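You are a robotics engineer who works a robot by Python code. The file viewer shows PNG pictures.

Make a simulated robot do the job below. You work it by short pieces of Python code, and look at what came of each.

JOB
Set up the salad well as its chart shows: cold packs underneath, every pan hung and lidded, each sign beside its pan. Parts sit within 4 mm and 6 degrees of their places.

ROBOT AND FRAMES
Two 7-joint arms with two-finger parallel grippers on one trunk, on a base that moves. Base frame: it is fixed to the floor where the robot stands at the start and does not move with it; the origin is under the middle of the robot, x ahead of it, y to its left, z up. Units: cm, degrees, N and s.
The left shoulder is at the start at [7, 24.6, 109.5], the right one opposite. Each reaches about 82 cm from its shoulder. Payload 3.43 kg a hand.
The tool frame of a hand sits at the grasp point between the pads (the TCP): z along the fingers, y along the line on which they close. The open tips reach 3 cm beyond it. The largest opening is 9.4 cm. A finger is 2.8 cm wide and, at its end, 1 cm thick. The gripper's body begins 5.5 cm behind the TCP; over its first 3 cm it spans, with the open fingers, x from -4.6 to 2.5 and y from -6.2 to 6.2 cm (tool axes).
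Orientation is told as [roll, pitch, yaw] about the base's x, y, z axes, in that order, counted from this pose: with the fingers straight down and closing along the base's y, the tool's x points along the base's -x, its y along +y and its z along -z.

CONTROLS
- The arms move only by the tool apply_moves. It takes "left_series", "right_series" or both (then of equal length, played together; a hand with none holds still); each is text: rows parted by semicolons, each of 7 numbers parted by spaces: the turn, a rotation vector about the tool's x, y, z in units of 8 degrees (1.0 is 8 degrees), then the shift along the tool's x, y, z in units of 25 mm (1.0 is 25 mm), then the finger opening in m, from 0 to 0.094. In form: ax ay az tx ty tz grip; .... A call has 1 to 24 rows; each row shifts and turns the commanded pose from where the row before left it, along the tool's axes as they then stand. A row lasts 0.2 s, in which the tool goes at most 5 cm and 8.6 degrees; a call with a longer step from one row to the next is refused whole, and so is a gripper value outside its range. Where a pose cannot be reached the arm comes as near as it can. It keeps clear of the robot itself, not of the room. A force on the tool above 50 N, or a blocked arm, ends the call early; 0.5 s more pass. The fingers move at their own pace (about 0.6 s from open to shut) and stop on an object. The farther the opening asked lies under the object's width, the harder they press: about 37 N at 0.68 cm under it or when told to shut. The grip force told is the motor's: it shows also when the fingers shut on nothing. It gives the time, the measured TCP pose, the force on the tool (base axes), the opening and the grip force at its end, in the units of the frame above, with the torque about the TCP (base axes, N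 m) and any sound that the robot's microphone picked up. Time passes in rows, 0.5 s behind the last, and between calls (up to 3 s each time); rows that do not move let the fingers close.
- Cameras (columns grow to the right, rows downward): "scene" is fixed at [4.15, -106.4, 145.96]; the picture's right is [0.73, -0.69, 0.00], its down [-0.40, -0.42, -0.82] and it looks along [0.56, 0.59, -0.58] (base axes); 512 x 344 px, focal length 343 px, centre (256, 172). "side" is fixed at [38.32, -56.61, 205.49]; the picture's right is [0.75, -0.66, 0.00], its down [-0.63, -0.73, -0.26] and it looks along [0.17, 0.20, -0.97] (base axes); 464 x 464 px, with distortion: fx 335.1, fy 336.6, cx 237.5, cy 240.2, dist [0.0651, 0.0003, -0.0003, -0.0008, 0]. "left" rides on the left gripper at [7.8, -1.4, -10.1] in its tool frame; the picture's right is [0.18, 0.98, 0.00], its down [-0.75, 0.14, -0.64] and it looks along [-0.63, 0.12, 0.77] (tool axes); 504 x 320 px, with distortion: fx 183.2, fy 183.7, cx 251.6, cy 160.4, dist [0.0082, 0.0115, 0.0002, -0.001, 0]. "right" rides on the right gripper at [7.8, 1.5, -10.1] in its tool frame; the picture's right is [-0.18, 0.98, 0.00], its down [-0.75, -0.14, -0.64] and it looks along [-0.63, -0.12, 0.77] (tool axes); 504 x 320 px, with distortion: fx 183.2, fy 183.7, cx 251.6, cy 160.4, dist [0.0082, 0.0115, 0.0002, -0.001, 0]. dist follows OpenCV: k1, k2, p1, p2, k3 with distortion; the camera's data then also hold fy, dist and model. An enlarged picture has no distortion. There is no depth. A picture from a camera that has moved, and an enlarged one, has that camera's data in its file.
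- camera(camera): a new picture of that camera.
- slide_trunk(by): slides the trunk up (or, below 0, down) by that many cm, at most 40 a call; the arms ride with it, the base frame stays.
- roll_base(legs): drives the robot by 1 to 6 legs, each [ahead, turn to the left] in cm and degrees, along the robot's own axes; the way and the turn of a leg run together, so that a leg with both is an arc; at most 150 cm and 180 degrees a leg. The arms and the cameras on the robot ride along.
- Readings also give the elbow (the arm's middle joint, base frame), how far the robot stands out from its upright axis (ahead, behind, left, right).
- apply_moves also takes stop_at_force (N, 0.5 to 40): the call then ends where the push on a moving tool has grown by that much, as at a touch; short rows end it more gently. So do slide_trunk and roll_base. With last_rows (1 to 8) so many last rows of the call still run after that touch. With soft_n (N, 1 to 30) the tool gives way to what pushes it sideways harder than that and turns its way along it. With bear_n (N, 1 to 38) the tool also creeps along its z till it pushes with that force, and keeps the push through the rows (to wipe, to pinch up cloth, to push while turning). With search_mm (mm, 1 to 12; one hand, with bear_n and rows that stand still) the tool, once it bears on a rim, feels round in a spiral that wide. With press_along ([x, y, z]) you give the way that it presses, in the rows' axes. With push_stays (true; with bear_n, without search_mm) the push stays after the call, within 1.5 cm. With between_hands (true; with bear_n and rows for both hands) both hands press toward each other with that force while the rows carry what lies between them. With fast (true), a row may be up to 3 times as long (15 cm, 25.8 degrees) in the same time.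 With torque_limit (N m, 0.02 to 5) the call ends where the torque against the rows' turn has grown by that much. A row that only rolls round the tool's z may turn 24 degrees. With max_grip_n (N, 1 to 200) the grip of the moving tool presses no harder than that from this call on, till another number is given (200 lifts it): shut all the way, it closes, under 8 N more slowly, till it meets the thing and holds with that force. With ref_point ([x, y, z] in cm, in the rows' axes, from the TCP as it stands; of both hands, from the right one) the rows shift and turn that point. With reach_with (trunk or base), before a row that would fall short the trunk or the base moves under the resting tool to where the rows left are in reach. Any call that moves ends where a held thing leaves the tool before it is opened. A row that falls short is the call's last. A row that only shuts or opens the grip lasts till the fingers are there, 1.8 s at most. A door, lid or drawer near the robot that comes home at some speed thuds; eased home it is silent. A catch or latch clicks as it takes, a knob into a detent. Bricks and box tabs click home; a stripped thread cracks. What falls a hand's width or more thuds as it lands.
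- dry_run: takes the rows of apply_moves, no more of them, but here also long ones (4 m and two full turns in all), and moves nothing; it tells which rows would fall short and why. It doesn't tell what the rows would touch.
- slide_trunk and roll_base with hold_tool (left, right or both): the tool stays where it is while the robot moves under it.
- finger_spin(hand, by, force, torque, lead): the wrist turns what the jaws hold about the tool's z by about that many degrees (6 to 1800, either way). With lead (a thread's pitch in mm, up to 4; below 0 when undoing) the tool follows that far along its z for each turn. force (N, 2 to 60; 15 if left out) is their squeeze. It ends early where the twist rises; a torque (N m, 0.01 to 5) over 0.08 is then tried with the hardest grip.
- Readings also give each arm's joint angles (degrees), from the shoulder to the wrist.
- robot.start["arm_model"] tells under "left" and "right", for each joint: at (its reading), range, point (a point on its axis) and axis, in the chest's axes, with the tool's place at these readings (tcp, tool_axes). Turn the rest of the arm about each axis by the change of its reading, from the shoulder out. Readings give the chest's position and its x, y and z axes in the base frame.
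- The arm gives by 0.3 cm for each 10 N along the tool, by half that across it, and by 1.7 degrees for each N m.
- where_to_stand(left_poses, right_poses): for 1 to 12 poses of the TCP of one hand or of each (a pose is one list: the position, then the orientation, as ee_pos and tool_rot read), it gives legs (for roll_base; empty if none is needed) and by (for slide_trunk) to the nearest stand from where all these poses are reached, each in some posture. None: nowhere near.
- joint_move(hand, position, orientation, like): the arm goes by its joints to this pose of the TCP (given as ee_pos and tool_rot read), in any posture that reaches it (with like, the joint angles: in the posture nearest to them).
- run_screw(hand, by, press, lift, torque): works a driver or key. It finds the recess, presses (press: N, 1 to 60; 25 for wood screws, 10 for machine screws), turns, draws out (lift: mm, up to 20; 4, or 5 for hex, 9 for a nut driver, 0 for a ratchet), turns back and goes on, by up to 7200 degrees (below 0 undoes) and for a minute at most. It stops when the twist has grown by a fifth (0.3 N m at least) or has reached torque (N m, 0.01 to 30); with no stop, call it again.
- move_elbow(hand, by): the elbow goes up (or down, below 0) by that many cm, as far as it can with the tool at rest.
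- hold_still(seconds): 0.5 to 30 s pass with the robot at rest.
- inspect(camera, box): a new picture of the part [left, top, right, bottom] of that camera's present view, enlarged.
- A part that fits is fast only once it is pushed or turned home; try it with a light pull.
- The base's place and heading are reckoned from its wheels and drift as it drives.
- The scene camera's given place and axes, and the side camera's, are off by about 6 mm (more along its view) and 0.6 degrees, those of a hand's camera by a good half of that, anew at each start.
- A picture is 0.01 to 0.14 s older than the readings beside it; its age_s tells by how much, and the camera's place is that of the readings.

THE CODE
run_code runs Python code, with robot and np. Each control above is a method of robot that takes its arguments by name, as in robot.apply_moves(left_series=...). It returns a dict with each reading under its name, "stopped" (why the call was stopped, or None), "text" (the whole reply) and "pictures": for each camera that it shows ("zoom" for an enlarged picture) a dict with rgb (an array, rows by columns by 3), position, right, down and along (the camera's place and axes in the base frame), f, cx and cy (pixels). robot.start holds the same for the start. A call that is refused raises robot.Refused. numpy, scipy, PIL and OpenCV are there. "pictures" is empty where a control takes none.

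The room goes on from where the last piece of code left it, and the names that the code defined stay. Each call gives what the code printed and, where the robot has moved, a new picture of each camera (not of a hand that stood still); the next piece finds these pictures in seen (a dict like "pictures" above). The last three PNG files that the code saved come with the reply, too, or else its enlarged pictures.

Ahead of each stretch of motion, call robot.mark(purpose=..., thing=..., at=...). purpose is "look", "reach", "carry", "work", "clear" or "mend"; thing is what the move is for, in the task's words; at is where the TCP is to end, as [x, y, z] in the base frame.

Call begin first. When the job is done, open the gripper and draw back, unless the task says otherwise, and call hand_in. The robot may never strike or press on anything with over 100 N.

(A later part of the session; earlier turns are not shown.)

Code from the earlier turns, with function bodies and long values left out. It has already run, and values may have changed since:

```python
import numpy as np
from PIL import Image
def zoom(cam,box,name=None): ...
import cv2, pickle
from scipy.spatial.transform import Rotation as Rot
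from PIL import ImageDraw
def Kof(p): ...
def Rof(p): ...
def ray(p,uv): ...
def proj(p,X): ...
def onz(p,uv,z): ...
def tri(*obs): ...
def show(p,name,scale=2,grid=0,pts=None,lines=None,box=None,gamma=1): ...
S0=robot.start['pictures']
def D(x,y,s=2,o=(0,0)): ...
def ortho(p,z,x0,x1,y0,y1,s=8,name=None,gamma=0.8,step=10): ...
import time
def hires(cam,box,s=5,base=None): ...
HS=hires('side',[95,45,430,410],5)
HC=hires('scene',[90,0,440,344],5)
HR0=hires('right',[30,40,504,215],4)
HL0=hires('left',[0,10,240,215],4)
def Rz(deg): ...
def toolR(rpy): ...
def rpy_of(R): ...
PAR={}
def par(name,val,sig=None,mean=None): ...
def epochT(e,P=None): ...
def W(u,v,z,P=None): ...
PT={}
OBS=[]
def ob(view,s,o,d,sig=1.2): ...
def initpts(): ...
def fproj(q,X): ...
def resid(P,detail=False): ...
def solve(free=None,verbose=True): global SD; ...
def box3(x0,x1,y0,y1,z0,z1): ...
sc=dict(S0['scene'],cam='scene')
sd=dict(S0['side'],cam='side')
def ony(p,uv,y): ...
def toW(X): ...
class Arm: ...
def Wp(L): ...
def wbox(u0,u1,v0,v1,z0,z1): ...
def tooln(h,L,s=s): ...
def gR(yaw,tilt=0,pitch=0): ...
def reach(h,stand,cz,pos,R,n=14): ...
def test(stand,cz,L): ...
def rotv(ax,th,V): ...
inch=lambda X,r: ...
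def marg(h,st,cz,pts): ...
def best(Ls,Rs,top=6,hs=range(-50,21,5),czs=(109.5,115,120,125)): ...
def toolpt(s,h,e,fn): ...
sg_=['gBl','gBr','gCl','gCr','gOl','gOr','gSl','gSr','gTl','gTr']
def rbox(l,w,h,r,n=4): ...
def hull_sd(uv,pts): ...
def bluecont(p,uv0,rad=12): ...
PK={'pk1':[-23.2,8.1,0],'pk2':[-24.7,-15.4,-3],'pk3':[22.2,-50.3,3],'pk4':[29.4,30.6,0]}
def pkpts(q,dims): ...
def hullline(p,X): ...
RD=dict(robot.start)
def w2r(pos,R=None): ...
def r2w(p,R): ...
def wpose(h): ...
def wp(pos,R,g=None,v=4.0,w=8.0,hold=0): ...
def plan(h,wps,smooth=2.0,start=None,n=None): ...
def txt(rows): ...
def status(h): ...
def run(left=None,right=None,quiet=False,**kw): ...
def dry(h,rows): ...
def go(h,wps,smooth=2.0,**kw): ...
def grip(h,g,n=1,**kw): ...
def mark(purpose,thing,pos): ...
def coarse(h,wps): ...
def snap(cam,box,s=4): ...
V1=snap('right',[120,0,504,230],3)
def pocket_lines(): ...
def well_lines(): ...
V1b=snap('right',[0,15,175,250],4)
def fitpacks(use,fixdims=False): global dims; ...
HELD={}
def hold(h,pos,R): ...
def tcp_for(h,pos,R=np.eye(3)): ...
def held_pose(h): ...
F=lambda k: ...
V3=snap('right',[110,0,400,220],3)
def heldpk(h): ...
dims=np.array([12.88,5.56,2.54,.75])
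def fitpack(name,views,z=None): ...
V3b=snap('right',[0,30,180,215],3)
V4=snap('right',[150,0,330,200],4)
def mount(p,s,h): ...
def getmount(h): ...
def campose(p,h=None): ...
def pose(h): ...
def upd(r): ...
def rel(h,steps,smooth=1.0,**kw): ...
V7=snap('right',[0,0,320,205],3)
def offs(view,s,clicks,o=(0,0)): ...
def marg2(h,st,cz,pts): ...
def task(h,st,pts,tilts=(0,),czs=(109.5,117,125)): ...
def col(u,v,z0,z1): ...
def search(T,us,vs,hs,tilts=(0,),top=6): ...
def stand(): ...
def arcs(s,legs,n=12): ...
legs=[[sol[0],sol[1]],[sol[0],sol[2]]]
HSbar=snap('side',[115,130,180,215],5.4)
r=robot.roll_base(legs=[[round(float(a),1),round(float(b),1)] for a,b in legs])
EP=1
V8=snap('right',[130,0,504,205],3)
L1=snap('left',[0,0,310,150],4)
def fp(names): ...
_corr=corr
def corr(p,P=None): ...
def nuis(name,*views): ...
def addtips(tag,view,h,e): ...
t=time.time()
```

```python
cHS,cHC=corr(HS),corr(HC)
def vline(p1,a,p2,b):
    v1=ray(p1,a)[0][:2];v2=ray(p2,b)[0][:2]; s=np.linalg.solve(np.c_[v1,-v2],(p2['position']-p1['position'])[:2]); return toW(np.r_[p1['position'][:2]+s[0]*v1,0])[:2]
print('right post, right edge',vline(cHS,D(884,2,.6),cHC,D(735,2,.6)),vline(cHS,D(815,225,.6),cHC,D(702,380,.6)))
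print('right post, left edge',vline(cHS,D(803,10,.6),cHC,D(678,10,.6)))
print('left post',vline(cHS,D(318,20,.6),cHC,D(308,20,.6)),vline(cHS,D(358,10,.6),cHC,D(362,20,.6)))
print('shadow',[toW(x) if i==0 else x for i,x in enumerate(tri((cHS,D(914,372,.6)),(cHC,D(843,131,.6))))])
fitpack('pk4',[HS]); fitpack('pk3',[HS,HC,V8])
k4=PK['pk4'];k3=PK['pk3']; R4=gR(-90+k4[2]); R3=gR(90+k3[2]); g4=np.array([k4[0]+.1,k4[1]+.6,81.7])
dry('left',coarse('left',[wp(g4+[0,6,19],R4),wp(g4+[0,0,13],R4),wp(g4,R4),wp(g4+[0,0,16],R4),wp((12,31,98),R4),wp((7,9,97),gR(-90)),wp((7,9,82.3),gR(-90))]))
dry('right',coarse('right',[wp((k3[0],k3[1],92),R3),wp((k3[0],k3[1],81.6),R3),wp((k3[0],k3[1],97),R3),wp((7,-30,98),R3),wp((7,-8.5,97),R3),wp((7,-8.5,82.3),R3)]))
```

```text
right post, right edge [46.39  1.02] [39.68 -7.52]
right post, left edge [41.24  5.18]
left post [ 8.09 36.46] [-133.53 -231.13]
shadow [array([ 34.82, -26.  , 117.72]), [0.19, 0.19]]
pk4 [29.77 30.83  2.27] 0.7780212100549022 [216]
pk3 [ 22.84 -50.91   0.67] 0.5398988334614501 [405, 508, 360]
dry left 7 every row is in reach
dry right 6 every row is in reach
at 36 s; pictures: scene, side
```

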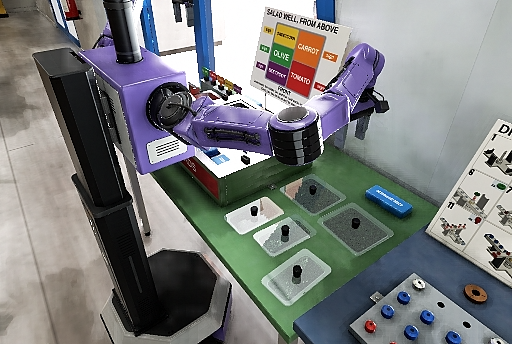

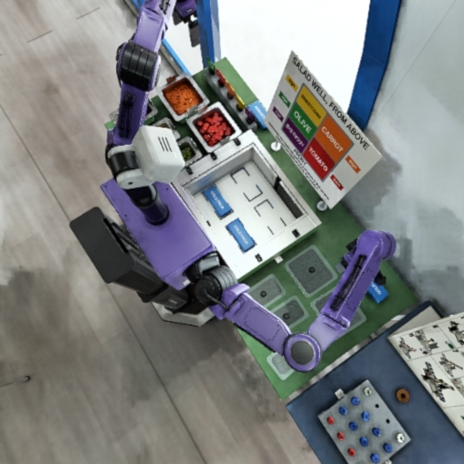

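```python
def planeview(p,u,v0=-70,v1=110,z0=40,z1=170,s=3):
    vs=np.arange(v1,v0,-1/s);zs=np.arange(z1,z0,-1/s); Zg,Vg=np.meshgrid(zs,vs,indexing='ij')
    w=PAR['well']; X=np.c_[np.full(Vg.size,u),Vg.ravel(),Zg.ravel()]@Rz(w[2]).T+[w[0],w[1],0]
    dep=(X-p['position'])@p['along']; cc=(X-p['position'])@Rof(p).T
    uv=proj(p,X).astype(np.float32); uv[(dep<=1)|(np.hypot(cc[:,0],cc[:,1])>2*dep)]=-50; uv=uv.reshape(Vg.shape+(2,))
    I=Image.fromarray(cv2.remap(p['rgb'],uv[...,0],uv[...,1],cv2.INTER_LINEAR)); d=ImageDraw.Draw(I)
    for v in range(-60,110,20):
        for z in range(40,170,20): a,b=(v1-v)*s,(z1-z)*s; d.line([a-2,b,a+2,b],fill=(255,0,0)); d.line([a,b-2,a,b+2],fill=(255,0,0))
        d.text(((v1-v)*s-6,2),str(v),fill=(255,0,0))
    for z in range(40,170,20): d.text((2,(z1-z)*s-5),str(z),fill=(255,0,0))
    return np.array(I)
lf=dict(robot.camera(camera='left')['pictures']['left'],cam='left',epoch=1)
vs_=[corr(sc),corr(sd),corr(lf),corr(dict(S0['left'],cam='left',epoch=0))]
im=[planeview(p,35) for p in vs_]
Image.fromarray(np.vstack([np.hstack(im[:2]),np.hstack(im[2:])])).save('a.png')
```

```text
at 36 s; pictures: a.png
```

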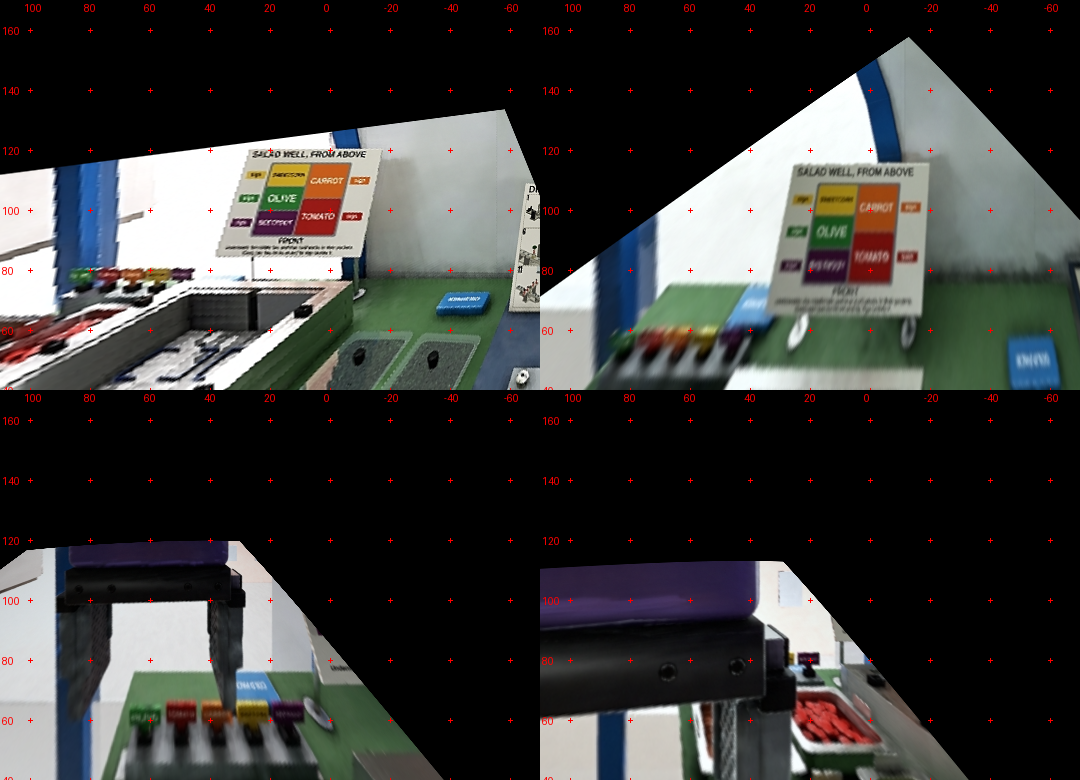

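```python
L1b=snap('left',[280,70,406,200],3); L1b['vk']='v_L1'
vs_=[corr(HC),corr(HS),corr(L1b),corr(HL0),corr(HR0)]
def pv(p,u,v0=65,v1=100,z0=45,z1=110,s=6):
    vs=np.arange(v1,v0,-1/s);zs=np.arange(z1,z0,-1/s); Zg,Vg=np.meshgrid(zs,vs,indexing='ij')
    w=PAR['well']; X=np.c_[np.full(Vg.size,u),Vg.ravel(),Zg.ravel()]@Rz(w[2]).T+[w[0],w[1],0]
    uv=proj(p,X).astype(np.float32).reshape(Vg.shape+(2,)); I=Image.fromarray(cv2.remap(p['rgb'],uv[...,0],uv[...,1],cv2.INTER_LINEAR)); d=ImageDraw.Draw(I)
    for v in range(70,100,5):
        for z in range(50,110,10): a,b=(v1-v)*s,(z1-z)*s; d.line([a,b-3,a,b+3],fill=(255,0,0))
        d.text(((v1-v)*s-6,2),str(v),fill=(255,0,0))
    return np.array(I)
Image.fromarray(np.vstack([np.hstack([pv(p,u) for p in vs_]) for u in(35,36.5)])).save('a.png')
```

```text
at 36 s; pictures: a.png
```

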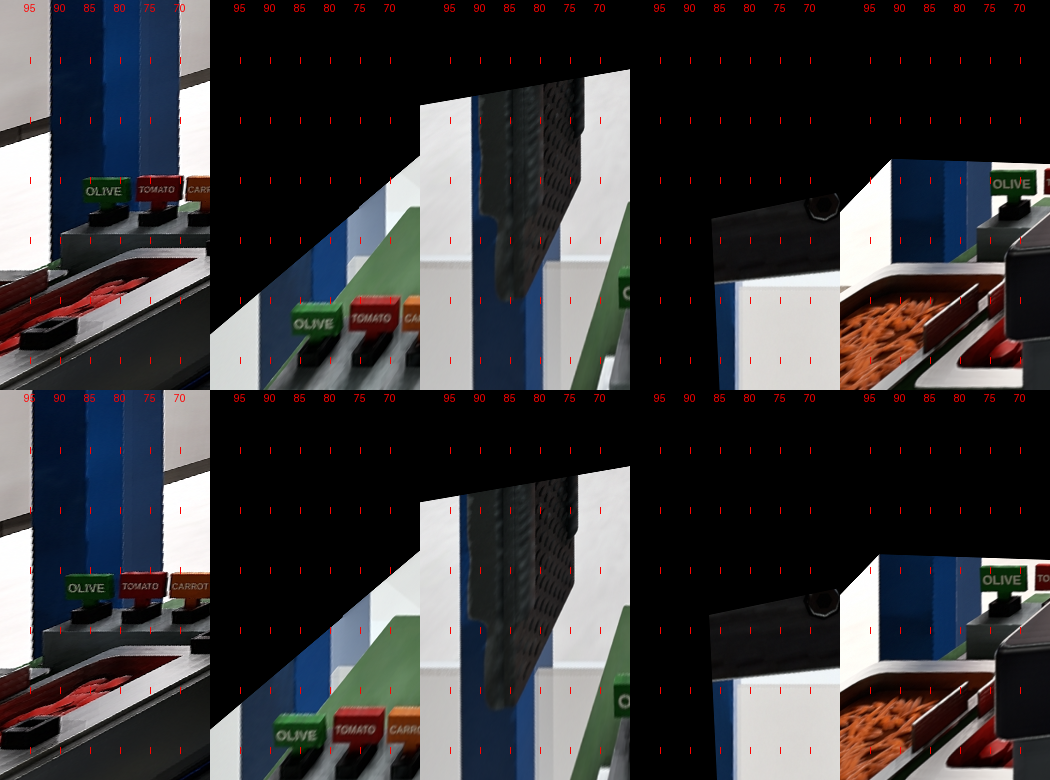

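```python
p,R=pose('right'); Re,te=epochT(EP); wc=Re@(p-19*R[:,2])+te
def circ(c,cam,r):
    v=c-cam['position'];v/=np.linalg.norm(v);a=np.cross(v,[0,0,1]);a/=np.linalg.norm(a);b=np.cross(v,a)
    return [c+r*(a*np.cos(t)+b*np.sin(t)) for t in np.linspace(0,2*np.pi,25)]
def tl(L): return [Re@(p+R@np.array(x,float))+te for x in L]
za=corr(snap('side',[330,215,410,300],5)); zb=corr(snap('scene',[325,35,410,150],4))
ln=[tl(l) for l in box3(-2.2,2.2,-5.3,5.3,-6.1,-11)]
show(za,'a.png',1.5,lines=[circ(wc,za,6),circ(wc,za,8)]+ln,gamma=.8); show(zb,'b.png',1.5,lines=[circ(wc,zb,6),circ(wc,zb,8)]+ln,gamma=.8)
```

```text
at 36 s; pictures: a.png, b.png
```

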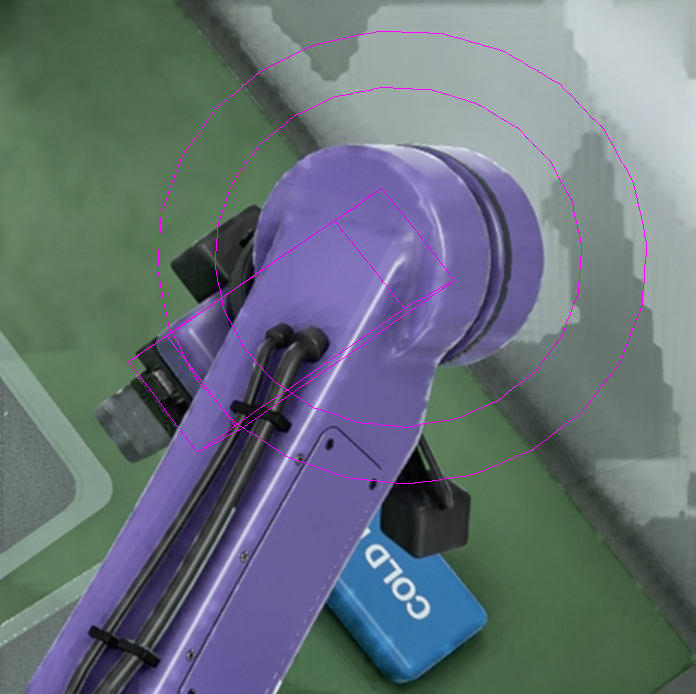

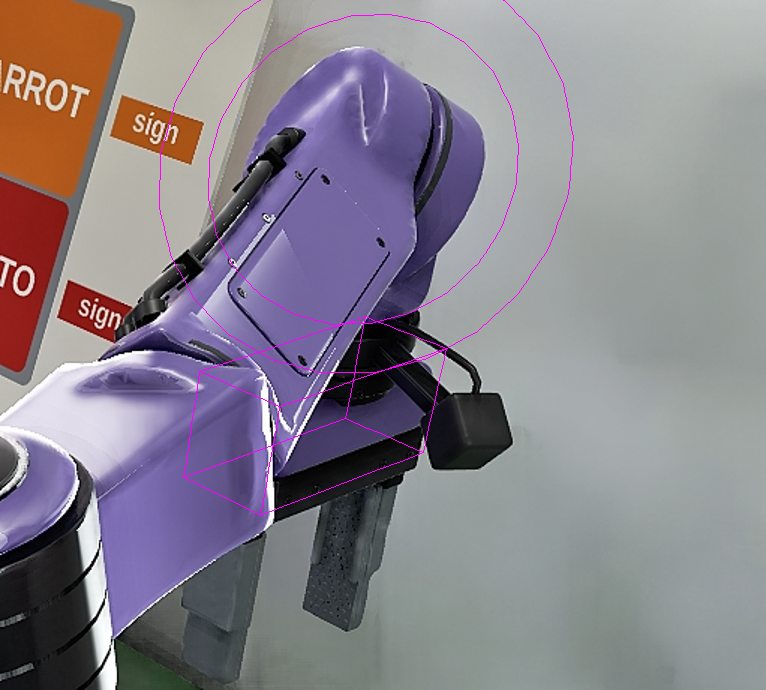

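```python
def Ry(d): return Rot.from_euler('y',d,degrees=True).as_matrix()
def Rx(d): return Rot.from_euler('x',d,degrees=True).as_matrix()
R4=Ry(-5)@gR(-90+k4[2]); g4=np.array([k4[0]-.33,k4[1]+.6,81.75])
mark('reach','cold pack',g4)
rl,_=plan('left',[wp((23,37,101),R4,g=.068),wp(g4+[-.3,0,13.5],R4,v=2.5)])
rr,_=plan('right',[wp((k3[0],k3[1],90),R3,g=.072,v=2)],n=len(rl))
r=run(left=rl,right=rr)
L2=snap('left',[60,0,400,205],3); V9=snap('right',[150,0,330,160],3)
c=corr(L2); show(c,'a.png',1.2,50,gamma=.9,lines=well_lines()+[hullline(c,pkpts(PK['pk4'],dims))],pts=fp(sg_+['chBL']))
c=corr(V9); show(c,'b.png',1,50,gamma=.9,lines=[hullline(c,pkpts(PK['pk3'],dims))])
```

```text
rows 18 clock 40.5 ["left joints allow a turn about the tool's z of: [130.0, -260.0]", "right joints allow a turn about the tool's z of: [280.0, -110.0]"]
left well [29.04 31.18 95.34] rpy [  4.66  -0.48 -87.63] open 6.8 gripF 0.1 F [-1.0, 0.5, 0.5] T [0.03, 0.02, 0.0] q [128.8, -5.1, -13.6, 65.5, 36.3, -71.5, -81.7] elb [69.09, 1.02, 125.74] chest z 109.7
right well [ 22.72 -50.84  89.89] rpy [ 0.06 -0.25 90.7 ] open 7.23 gripF 0.1 F [0.8, 0.2, 0.2] T [-0.05, 0.02, -0.01] q [109.4, 63.5, 58.4, 64.2, -46.1, -97.6, -61.7] elb [52.76, -69.87, 113.55] chest z 109.7
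at 41 s; pictures: scene, right, left, side, a.png, b.png
```

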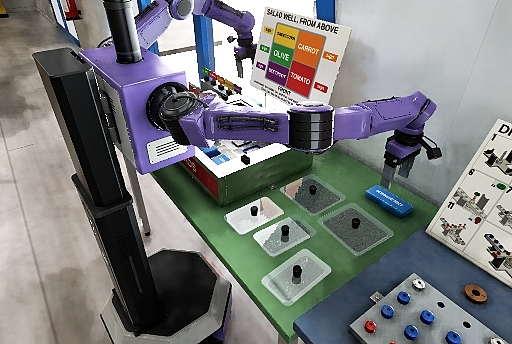

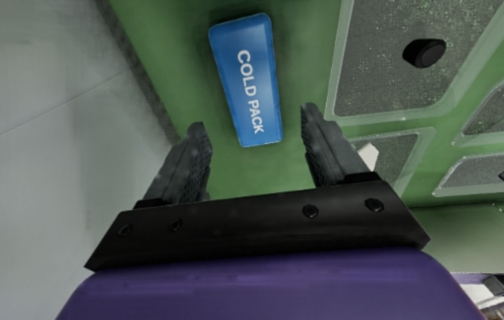

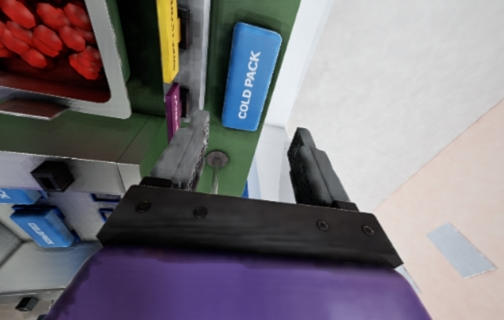

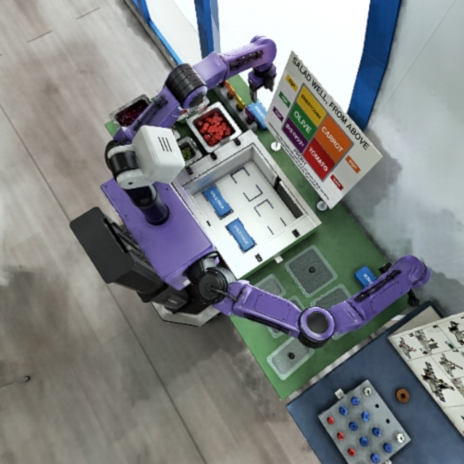

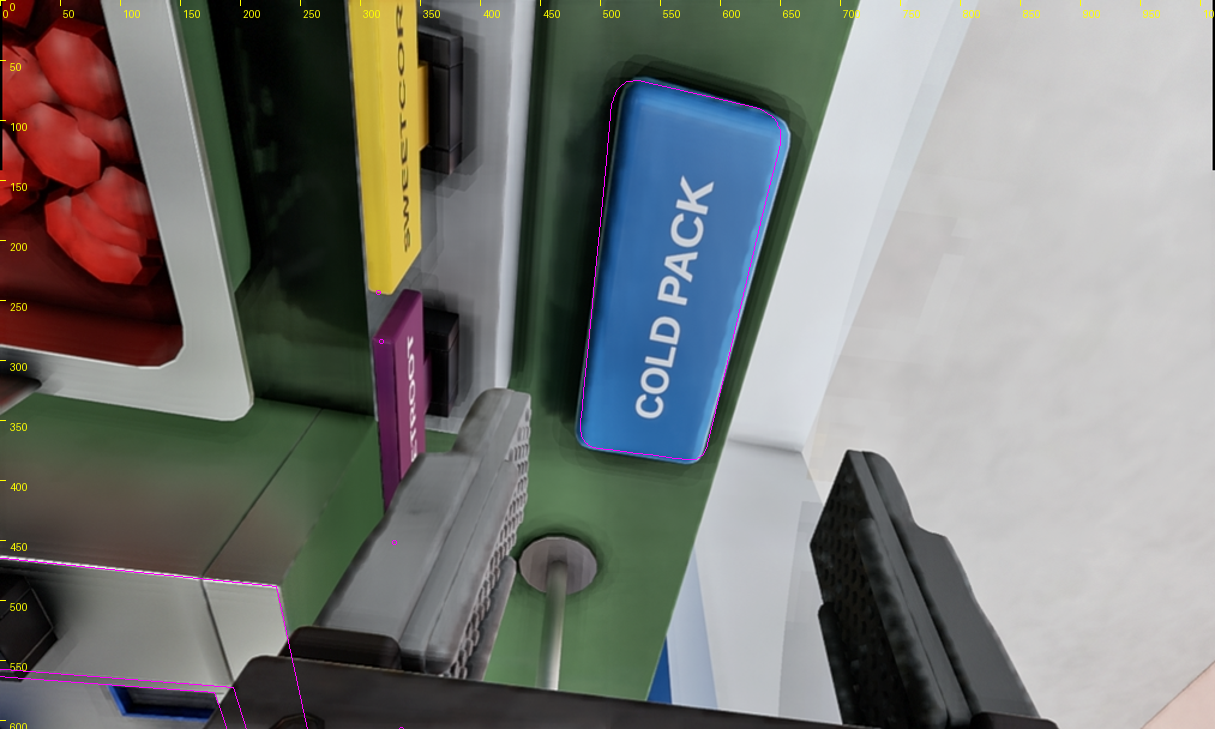

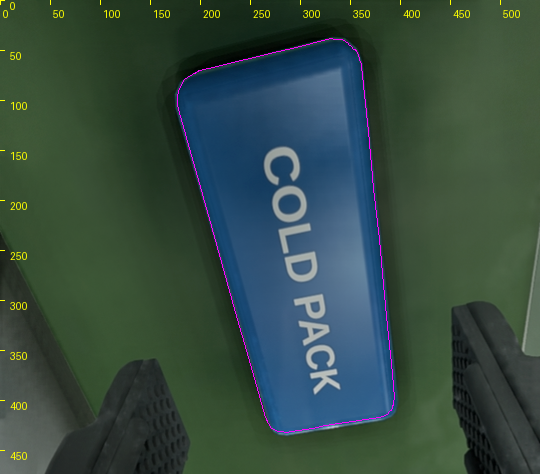

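```python
nuis('L2',L2); addtips('tL2',L2,'left',1)
ob(L2,1.2,(0,0),dict(oBL=(277,585),sBL=(202,577),gSr=(381,292),gBl=(386,341),pBLbo=(189,716),pBLfo=(123,711)),2)
ob(L2,1.2,(0,0),dict(tL2mn=(530,396),tL2mf=(527,513),tL2pn=(849,451),tL2pf=(811,545)),3)
solve(free=['c_left','e1','v_L2','v_L1','v_L0','v_8'])
fitpack('pk4',[L2]); fitpack('pk3',[V9]); k4=PK['pk4'];k3=PK['pk3']
R4=Ry(-5)@gR(-90+k4[2]); g4=np.array([k4[0]-.38,k4[1]+.55,81.75]); R3=gR(90+k3[2]); print(g4)
assert g4[0]<29.65
rl,_=plan('left',[wp(g4+[0,0,9],R4,v=2),wp(g4,R4,v=2)])
rr,_=plan('right',[wp((k3[0],k3[1],81.55),R3,v=2)],n=len(rl))
tail=lambda g0,g1:[np.r_[np.zeros(6),g0],np.r_[np.zeros(6),g1],np.r_[np.zeros(6),g1]]
r=run(left=np.vstack([rl]+tail(.068,.048)),right=np.vstack([rr]+tail(.072,.048)),stop_at_force=None) if False else run(left=np.vstack([rl]+tail(.068,.048)),right=np.vstack([rr]+tail(.072,.048)))
L3=snap('left',[150,0,340,215],3); V10=snap('right',[160,0,320,205],3)
fitpack('pk3',[V10]); k=PK['pk3']; hold('right',(k[0],k[1],F('zt')),Rz(k[2]))
c=corr(L3); show(c,'a.png',1,50,gamma=.9,lines=[hullline(c,pkpts(PK['pk4'],dims))])
c=corr(V10); show(c,'b.png',1,50,gamma=.9,lines=[hullline(c,pkpts(PK['pk3'],dims))])
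```

```text
rms px 13.123803461603284
[('right', 0, 'oFl', [1.5, 2.9]), ('side', None, 'chBL', [0.8, -3.0]), ('scene', None, 'chTR', [3.1, -0.4]), ('left', 0, 'tL0mn', [0.6, 3.5]), ('left', 0, 'tL0mf', [0.2, -6.6]), ('left', 1, 'oBL', [2.7, 2.4]), ('left', 1, 'pBLbo', [2.3, -139.9]), ('left', 1, 'pBLfo', [-72.0, -150.1]), ('left', 1, 'tL2mf', [-0.7, -5.8]), ('left', 1, 'tL2pf', [0.0, 3.3])]
c_left [-0.03  0.01 -0.09  0.25  0.02 -0.02] +- [0.04 0.05 0.08 0.14 0.12 0.11]
e1 [ 0.78 -0.27  0.05] +- [0.07 0.07 0.09]
v_L2 [-0.04 -0.01  0.04  0.12  0.03 -0.15] +- [0.07 0.07 0.07 0.13 0.11 0.13]
v_L1 [ 0.01 -0.02  0.03 -0.05 -0.03  0.04] +- [0.07 0.07 0.06 0.1  0.1  0.1 ]
v_L0 [ 0.03  0.02 -0.01  0.04 -0.08  0.12] +- [0.06 0.06 0.07 0.1  0.11 0.1 ]
v_8 [ 0.03  0.03 -0.03 -0.   -0.05  0.01] +- [0.07 0.07 0.06 0.1  0.1  0.09]
pk4 [29.83 30.92 -0.32] 0.6948470215686484 [807]
pk3 [ 22.76 -50.85   1.16] 0.39051602350298253 [1007]
[29.45 31.47 81.75]
rows 12 clock 44.3 ["left joints allow a turn about the tool's z of: [120.0, -270.0]", "right joints allow a turn about the tool's z of: [280.0, -110.0]"]
left well [29.52 31.59 81.61] rpy [  4.99   0.14 -90.18] open 5.7 gripF 32.6 F [0.4, -0.6, 0.5] T [0.14, -0.06, 0.0] q [112.9, -3.2, -12.1, 61.4, 31.7, -56.2, -89.3] elb [72.55, 1.61, 118.55] chest z 109.61
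right well [ 22.82 -50.97  81.62] rpy [ 0.14  0.01 91.01] open 5.54 gripF 36.6 F [0.1, -0.5, 0.7] T [-0.02, 0.02, 0.0] q [98.7, 61.1, 58.3, 61.0, -49.6, -84.8, -68.3] elb [54.06, -69.41, 110.54] chest z 109.61
pk3 [ 22.8  -50.81   1.05] 0.6291120408822337 [997]
in hand [-0.16  0.01  3.5 ] [-179.99    0.14  -90.04]
at 44 s; pictures: scene, right, left, side, a.png, b.png
```

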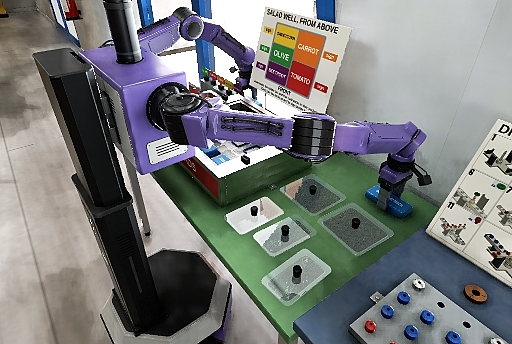

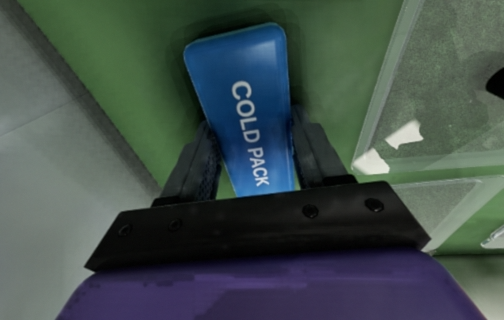

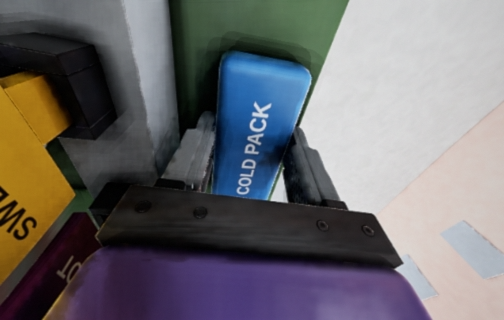

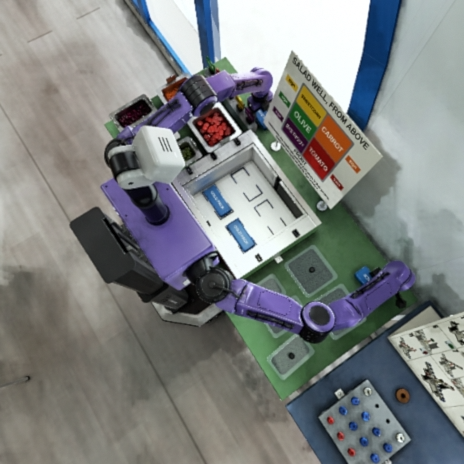

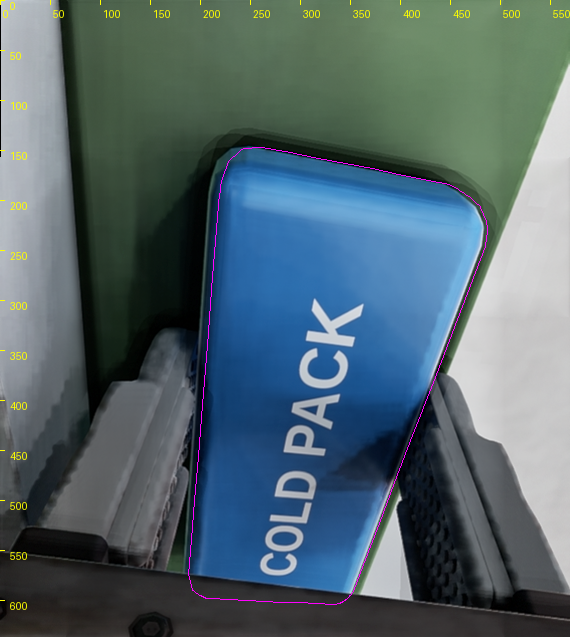

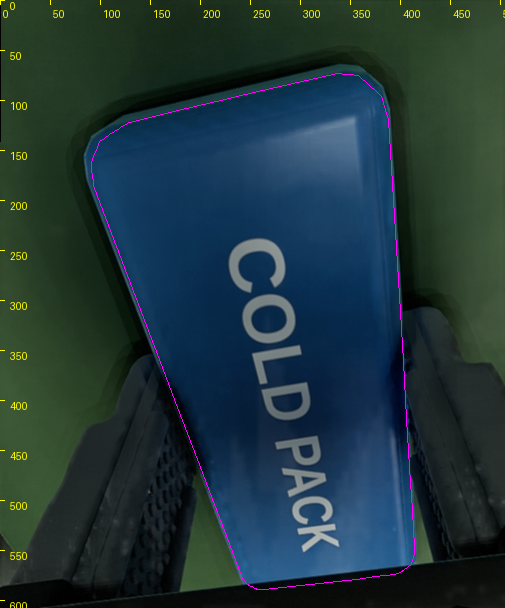

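```python
OBS[:]=[o for o in OBS if not(o[0] is L2 and o[1] in('pBLbo','pBLfo'))]
solve(free=['c_left','e1','v_L2','v_L1','v_L0','v_8'],verbose=False)
HELD['right']=(np.array([0.02,0.01,3.5]),HELD['right'][1])
HELD['left']=(np.array([-.62,0,3.5]),gR(-90).T)
pvc=(F('pv1')+F('pv2'))/2
tpl,tRl=tcp_for('left',(F('pu'),pvc,F('zf'))); tpr,tRr=tcp_for('right',(F('pu'),-pvc,F('zf'))); print(tpl,rpy_of(tRl),tpr,rpy_of(tRr))
pl,Rl=wpose('left'); pr,Rr=wpose('right')
mark('carry','cold pack',tpl)
rl,_=plan('left',[wp((pl[0],pl[1],91),Rl,v=2.7),wp((pl[0]-.2,pl[1],97.5),Rl,v=3.5),wp((14,30,98),tRl,v=4),wp((tpl[0],tpl[1],97),tRl,v=4),wp(tpl+[0,0,2.2],tRl,v=3)])
rr,_=plan('right',[wp((pr[0],pr[1],90),Rr,v=3),wp((12,-38,97.5),tRr,v=4),wp((tpr[0],tpr[1],97),tRr,v=4),wp(tpr+[0,0,1.8],tRr,v=3)],n=len(rl))
print(len(rl))
r=run(left=rl,right=rr)
L4=snap('left',[20,0,480,215],3); V11=snap('right',[60,0,504,215],3)
c=corr(L4); show(c,'a.png',1,50,gamma=.8,lines=[hullline(c,heldpk('left'))]+pocket_lines())
c=corr(V11); show(c,'b.png',1,50,gamma=.8,lines=[hullline(c,heldpk('right'))]+pocket_lines())
```

```text
[ 7.    9.12 82.25] [  0.   0. -90.] [ 7.02 -8.48 82.25] [ 0.14  0.01 89.96]
21
rows 21 clock 49.2 ["left joints allow a turn about the tool's z of: [180.0, -10.0]", "right joints allow a turn about the tool's z of: [230.0, -190.0]"]
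left well [ 6.77  9.27 84.35] rpy [ -0.05  -0.2  -89.95] open 5.7 gripF 32.6 F [-0.7, 1.4, -1.9] T [0.02, -0.02, -0.03] q [145.1, -13.1, 24.1, 114.3, 1.3, -33.7, -50.0] elb [62.84, -4.41, 131.05] chest z 109.73
right well [ 7.03 -8.2  83.82] rpy [-0.01 -0.02 89.98] open 5.54 gripF 36.1 F [0.5, 0.1, -1.7] T [-0.01, -0.01, 0.0] q [107.8, 37.0, 59.8, 118.7, -64.0, -78.8, 11.7] elb [62.74, -61.25, 115.79] chest z 109.73
at 49 s; pictures: scene, right, left, side, a.png, b.png
```

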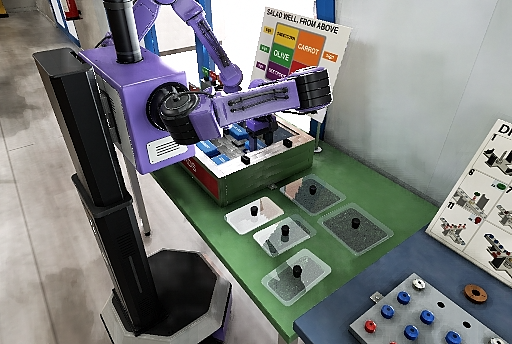

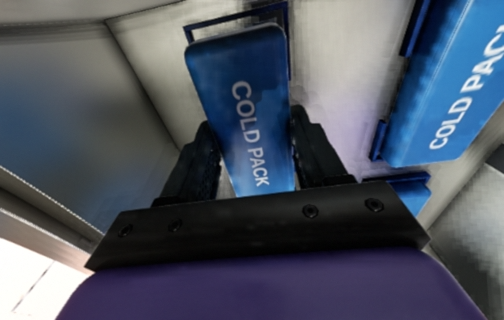

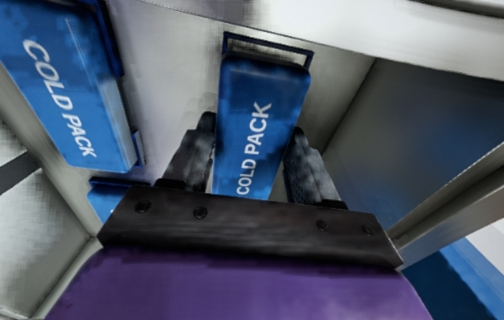

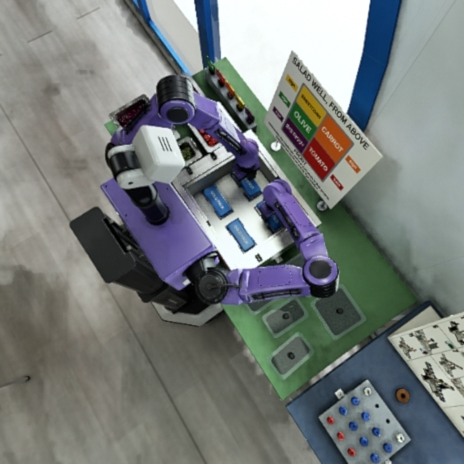

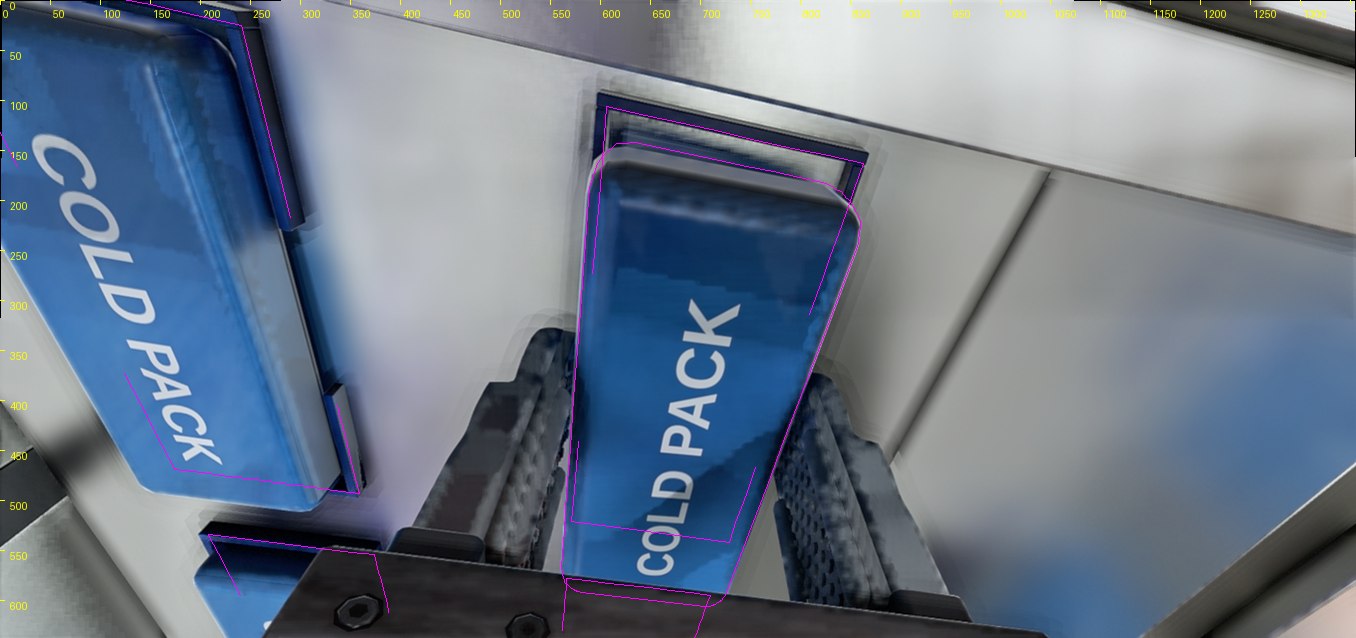

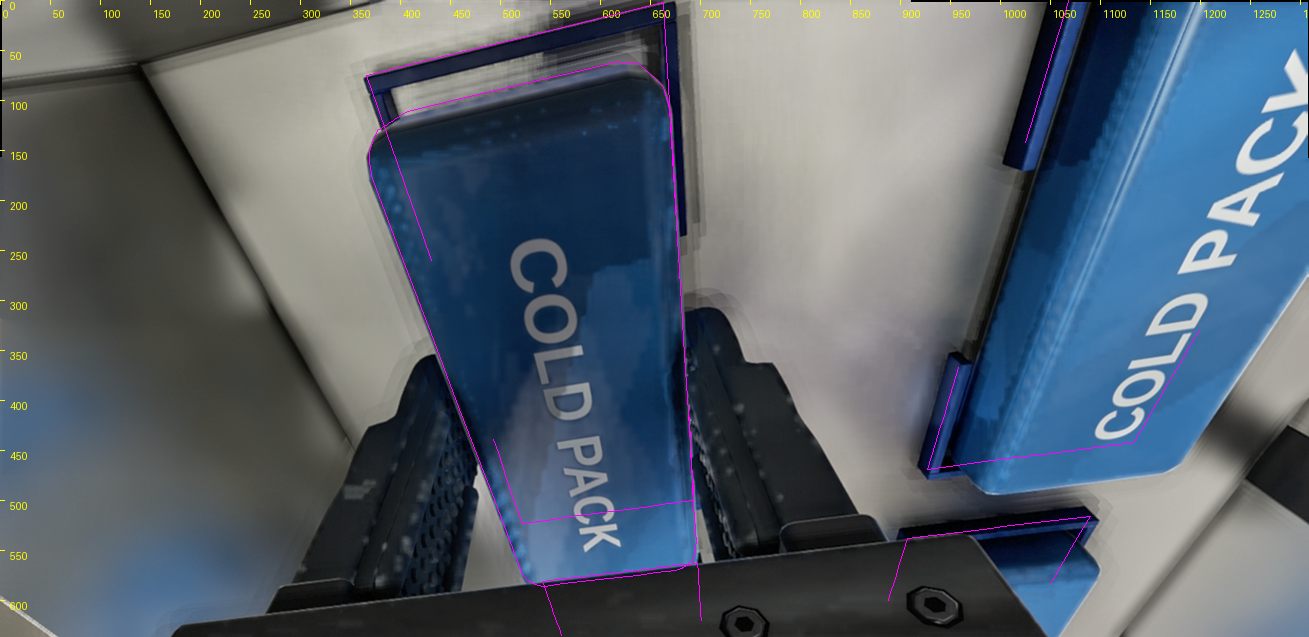

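```python
el=offs(L4,1,dict(pBLfo=(603,99),pBLbo=(862,157))); er=offs(V11,1,dict(pBRbo=(372,84),pBRfo=(671,12)))
dl=np.array([F('pu'),pvc,F('zf')])+el-held_pose('left')[0]; dr=np.array([F('pu'),-pvc,F('zf')])+er-held_pose('right')[0]; print(dl,dr)
dl[1]+=.05
mark('carry','cold pack',tpr)
r=rel('right',[((dr[0],dr[1],dr[2]+1.1),.3),((dr[0],dr[1],dr[2]-.4),.4)],stop_at_force=6); print(held_pose('right')[0])
mark('carry','cold pack',tpl)
r=rel('left',[((dl[0],dl[1],dl[2]+1.2),.4),((dl[0],dl[1],dl[2]-.4),.4)],stop_at_force=6); print(held_pose('left')[0])
```

```text
offsets [[-0.1, 0.13], [-0.08, 0.13]]
offsets [[-0.05, 0.16], [-0.13, 0.17]]
[ 0.15 -0.01 -2.11] [-0.11 -0.12 -1.57]
STOPPED stopped in row 7 (right hand): the force on the tool changed by as much as was asked; the commanded pose now lies on the row's line, as far along as the tool got
rows 7 clock 51.5 ["right joints allow a turn about the tool's z of: [230.0, -190.0]", "stopped in row 7 (right hand): the force on the tool changed by as much as was asked; the commanded pose now lies on the row's line, as far along as the tool got"]
right well [ 6.96 -8.5  82.38] rpy [-0.09  0.17 90.01] open 5.54 gripF 36.2 F [-0.1, 0.8, -1.7] T [0.0, 0.02, -0.03] q [106.5, 36.7, 58.5, 118.4, -66.5, -76.9, 11.5] elb [62.91, -61.03, 115.01] chest z 109.72
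[ 6.95 -8.53 78.88]
STOPPED stopped in row 8 (left hand): the force on the tool changed by as much as was asked; the commanded pose now lies on the row's line, as far along as the tool got
rows 8 clock 53.6 ["left joints allow a turn about the tool's z of: [180.0, 0.0]", "stopped in row 8 (left hand): the force on the tool changed by as much as was asked; the commanded pose now lies on the row's line, as far along as the tool got"]
left well [ 6.93  9.36 82.34] rpy [ -0.2   -0.14 -90.06] open 5.68 gripF 32.5 F [0.6, -0.3, -2.5] T [0.03, -0.01, 0.0] q [141.9, -14.3, 22.9, 113.2, 0.1, -31.2, -50.6] elb [63.3, -4.52, 129.7] chest z 109.72
[ 6.92  8.74 78.84]
at 54 s; pictures: scene, right, left, side
```

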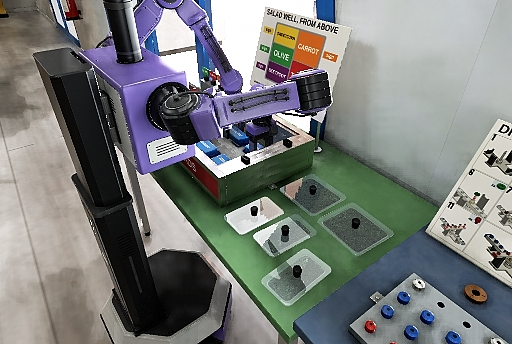

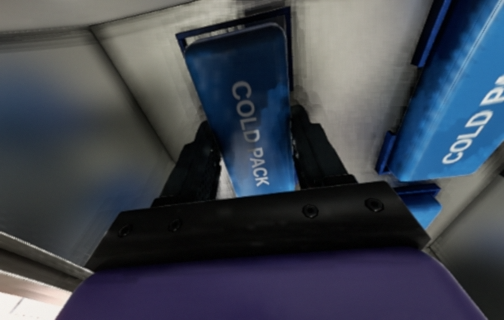

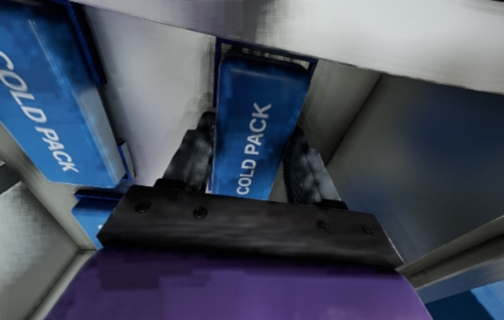

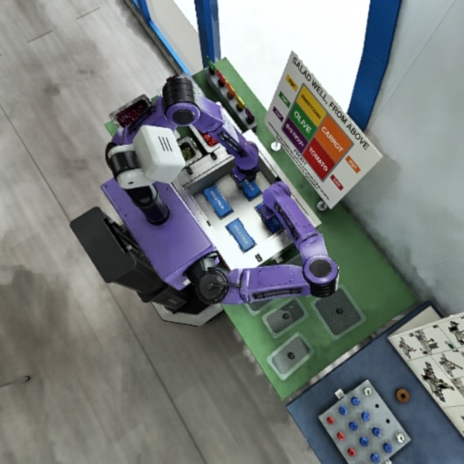

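```python
mark('clear','cold pack',wpose('left')[0]+[0,0,15])
r=run(left=[np.r_[np.zeros(6),.07]],right=[np.r_[np.zeros(6),.07]],quiet=True); print(RD['left_opening'],RD['right_opening'])
r=upd(robot.slide_trunk(by=15)); print(r['stopped']); status('left'); status('right'); print(stand())
Z=snap('side',[195,160,300,260],4.5); show(corr(Z),'a.png',1.6,lines=pocket_lines())
L5=snap('left',[0,0,504,215],2.5); V12=snap('right',[0,0,504,215],2.5)
show(corr(L5),'b.png',1.1,50,gamma=.9,lines=pocket_lines()+well_lines()); show(corr(V12),'c.png',1.1,50,gamma=.9,lines=pocket_lines()+well_lines())
```

```text
6.96 7.03
None
left well [ 7.    9.23 97.36] rpy [ -0.09  -0.11 -89.99] open 6.96 gripF 0.0 F [0.5, 0.1, -0.5] T [0.02, -0.01, -0.01] q [142.2, -14.2, 23.1, 113.2, 0.4, -31.6, -50.6] elb [63.49, -4.58, 144.75] chest z 124.49
right well [ 7.   -8.55 97.18] rpy [ 0.03  0.17 89.97] open 7.03 gripF 0.0 F [1.1, -0.5, 0.0] T [-0.02, -0.04, 0.0] q [106.9, 36.7, 58.4, 118.4, -66.0, -76.9, 11.3] elb [63.11, -61.27, 130.39] chest z 124.49
[-34.06   1.02   2.06]
at 57 s; pictures: scene, right, left, side, a.png, b.png, c.png
```

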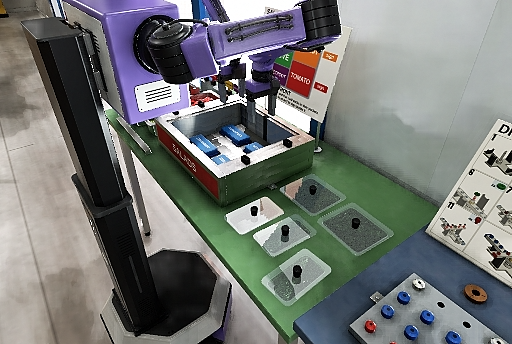

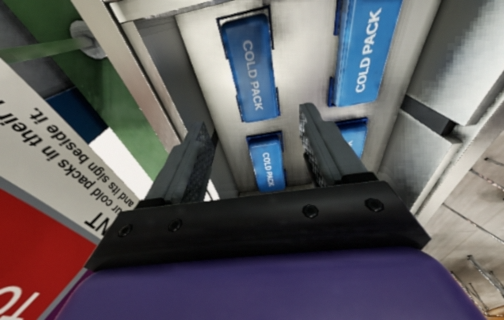

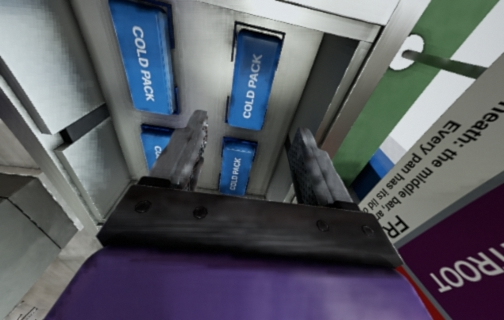

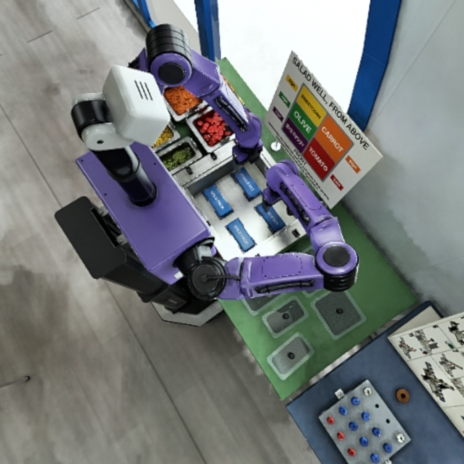

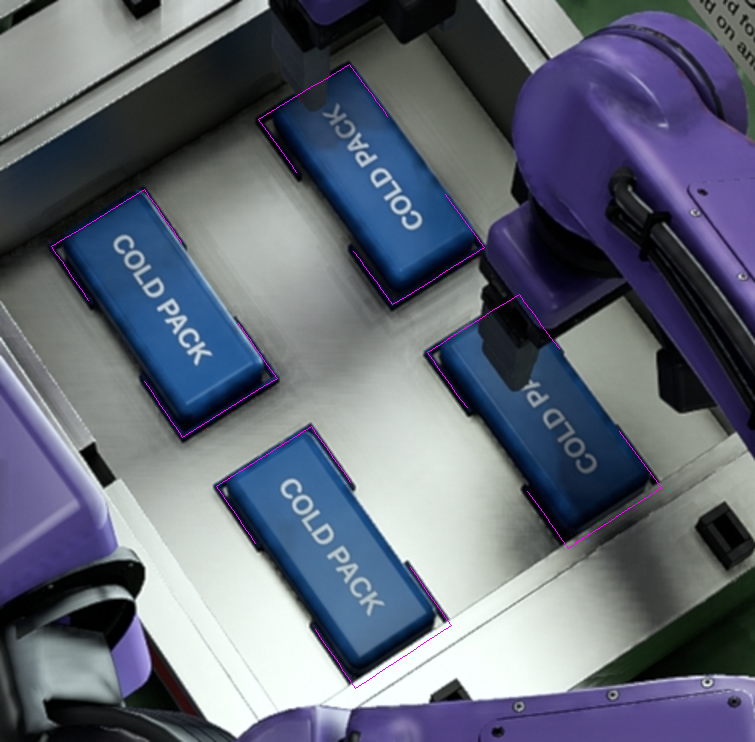

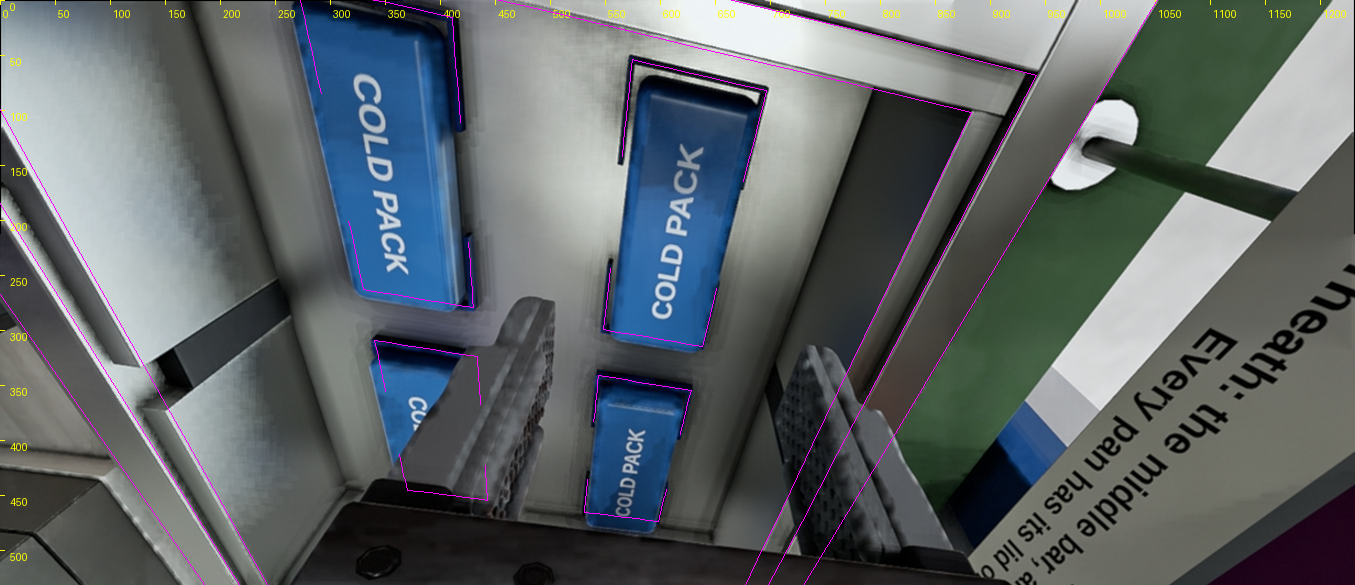

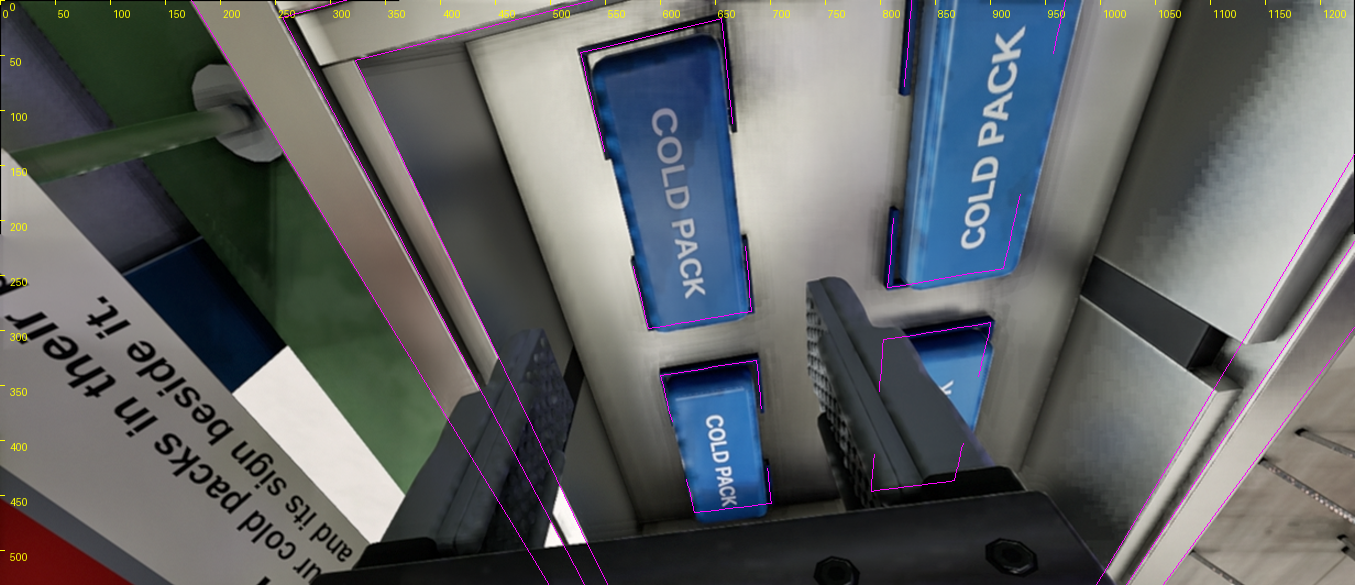

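```python
L5n=snap('left',[20,105,104,165],6); V12n=snap('right',[410,95,494,160],6)
nuis('L5',L5,L5n); nuis('12',V12,V12n)
show(L5n,'a.png',1.8,50,gamma=.9); show(V12n,'b.png',1.8,50,gamma=.9)
```

```text
at 57 s; pictures: a.png, b.png
```

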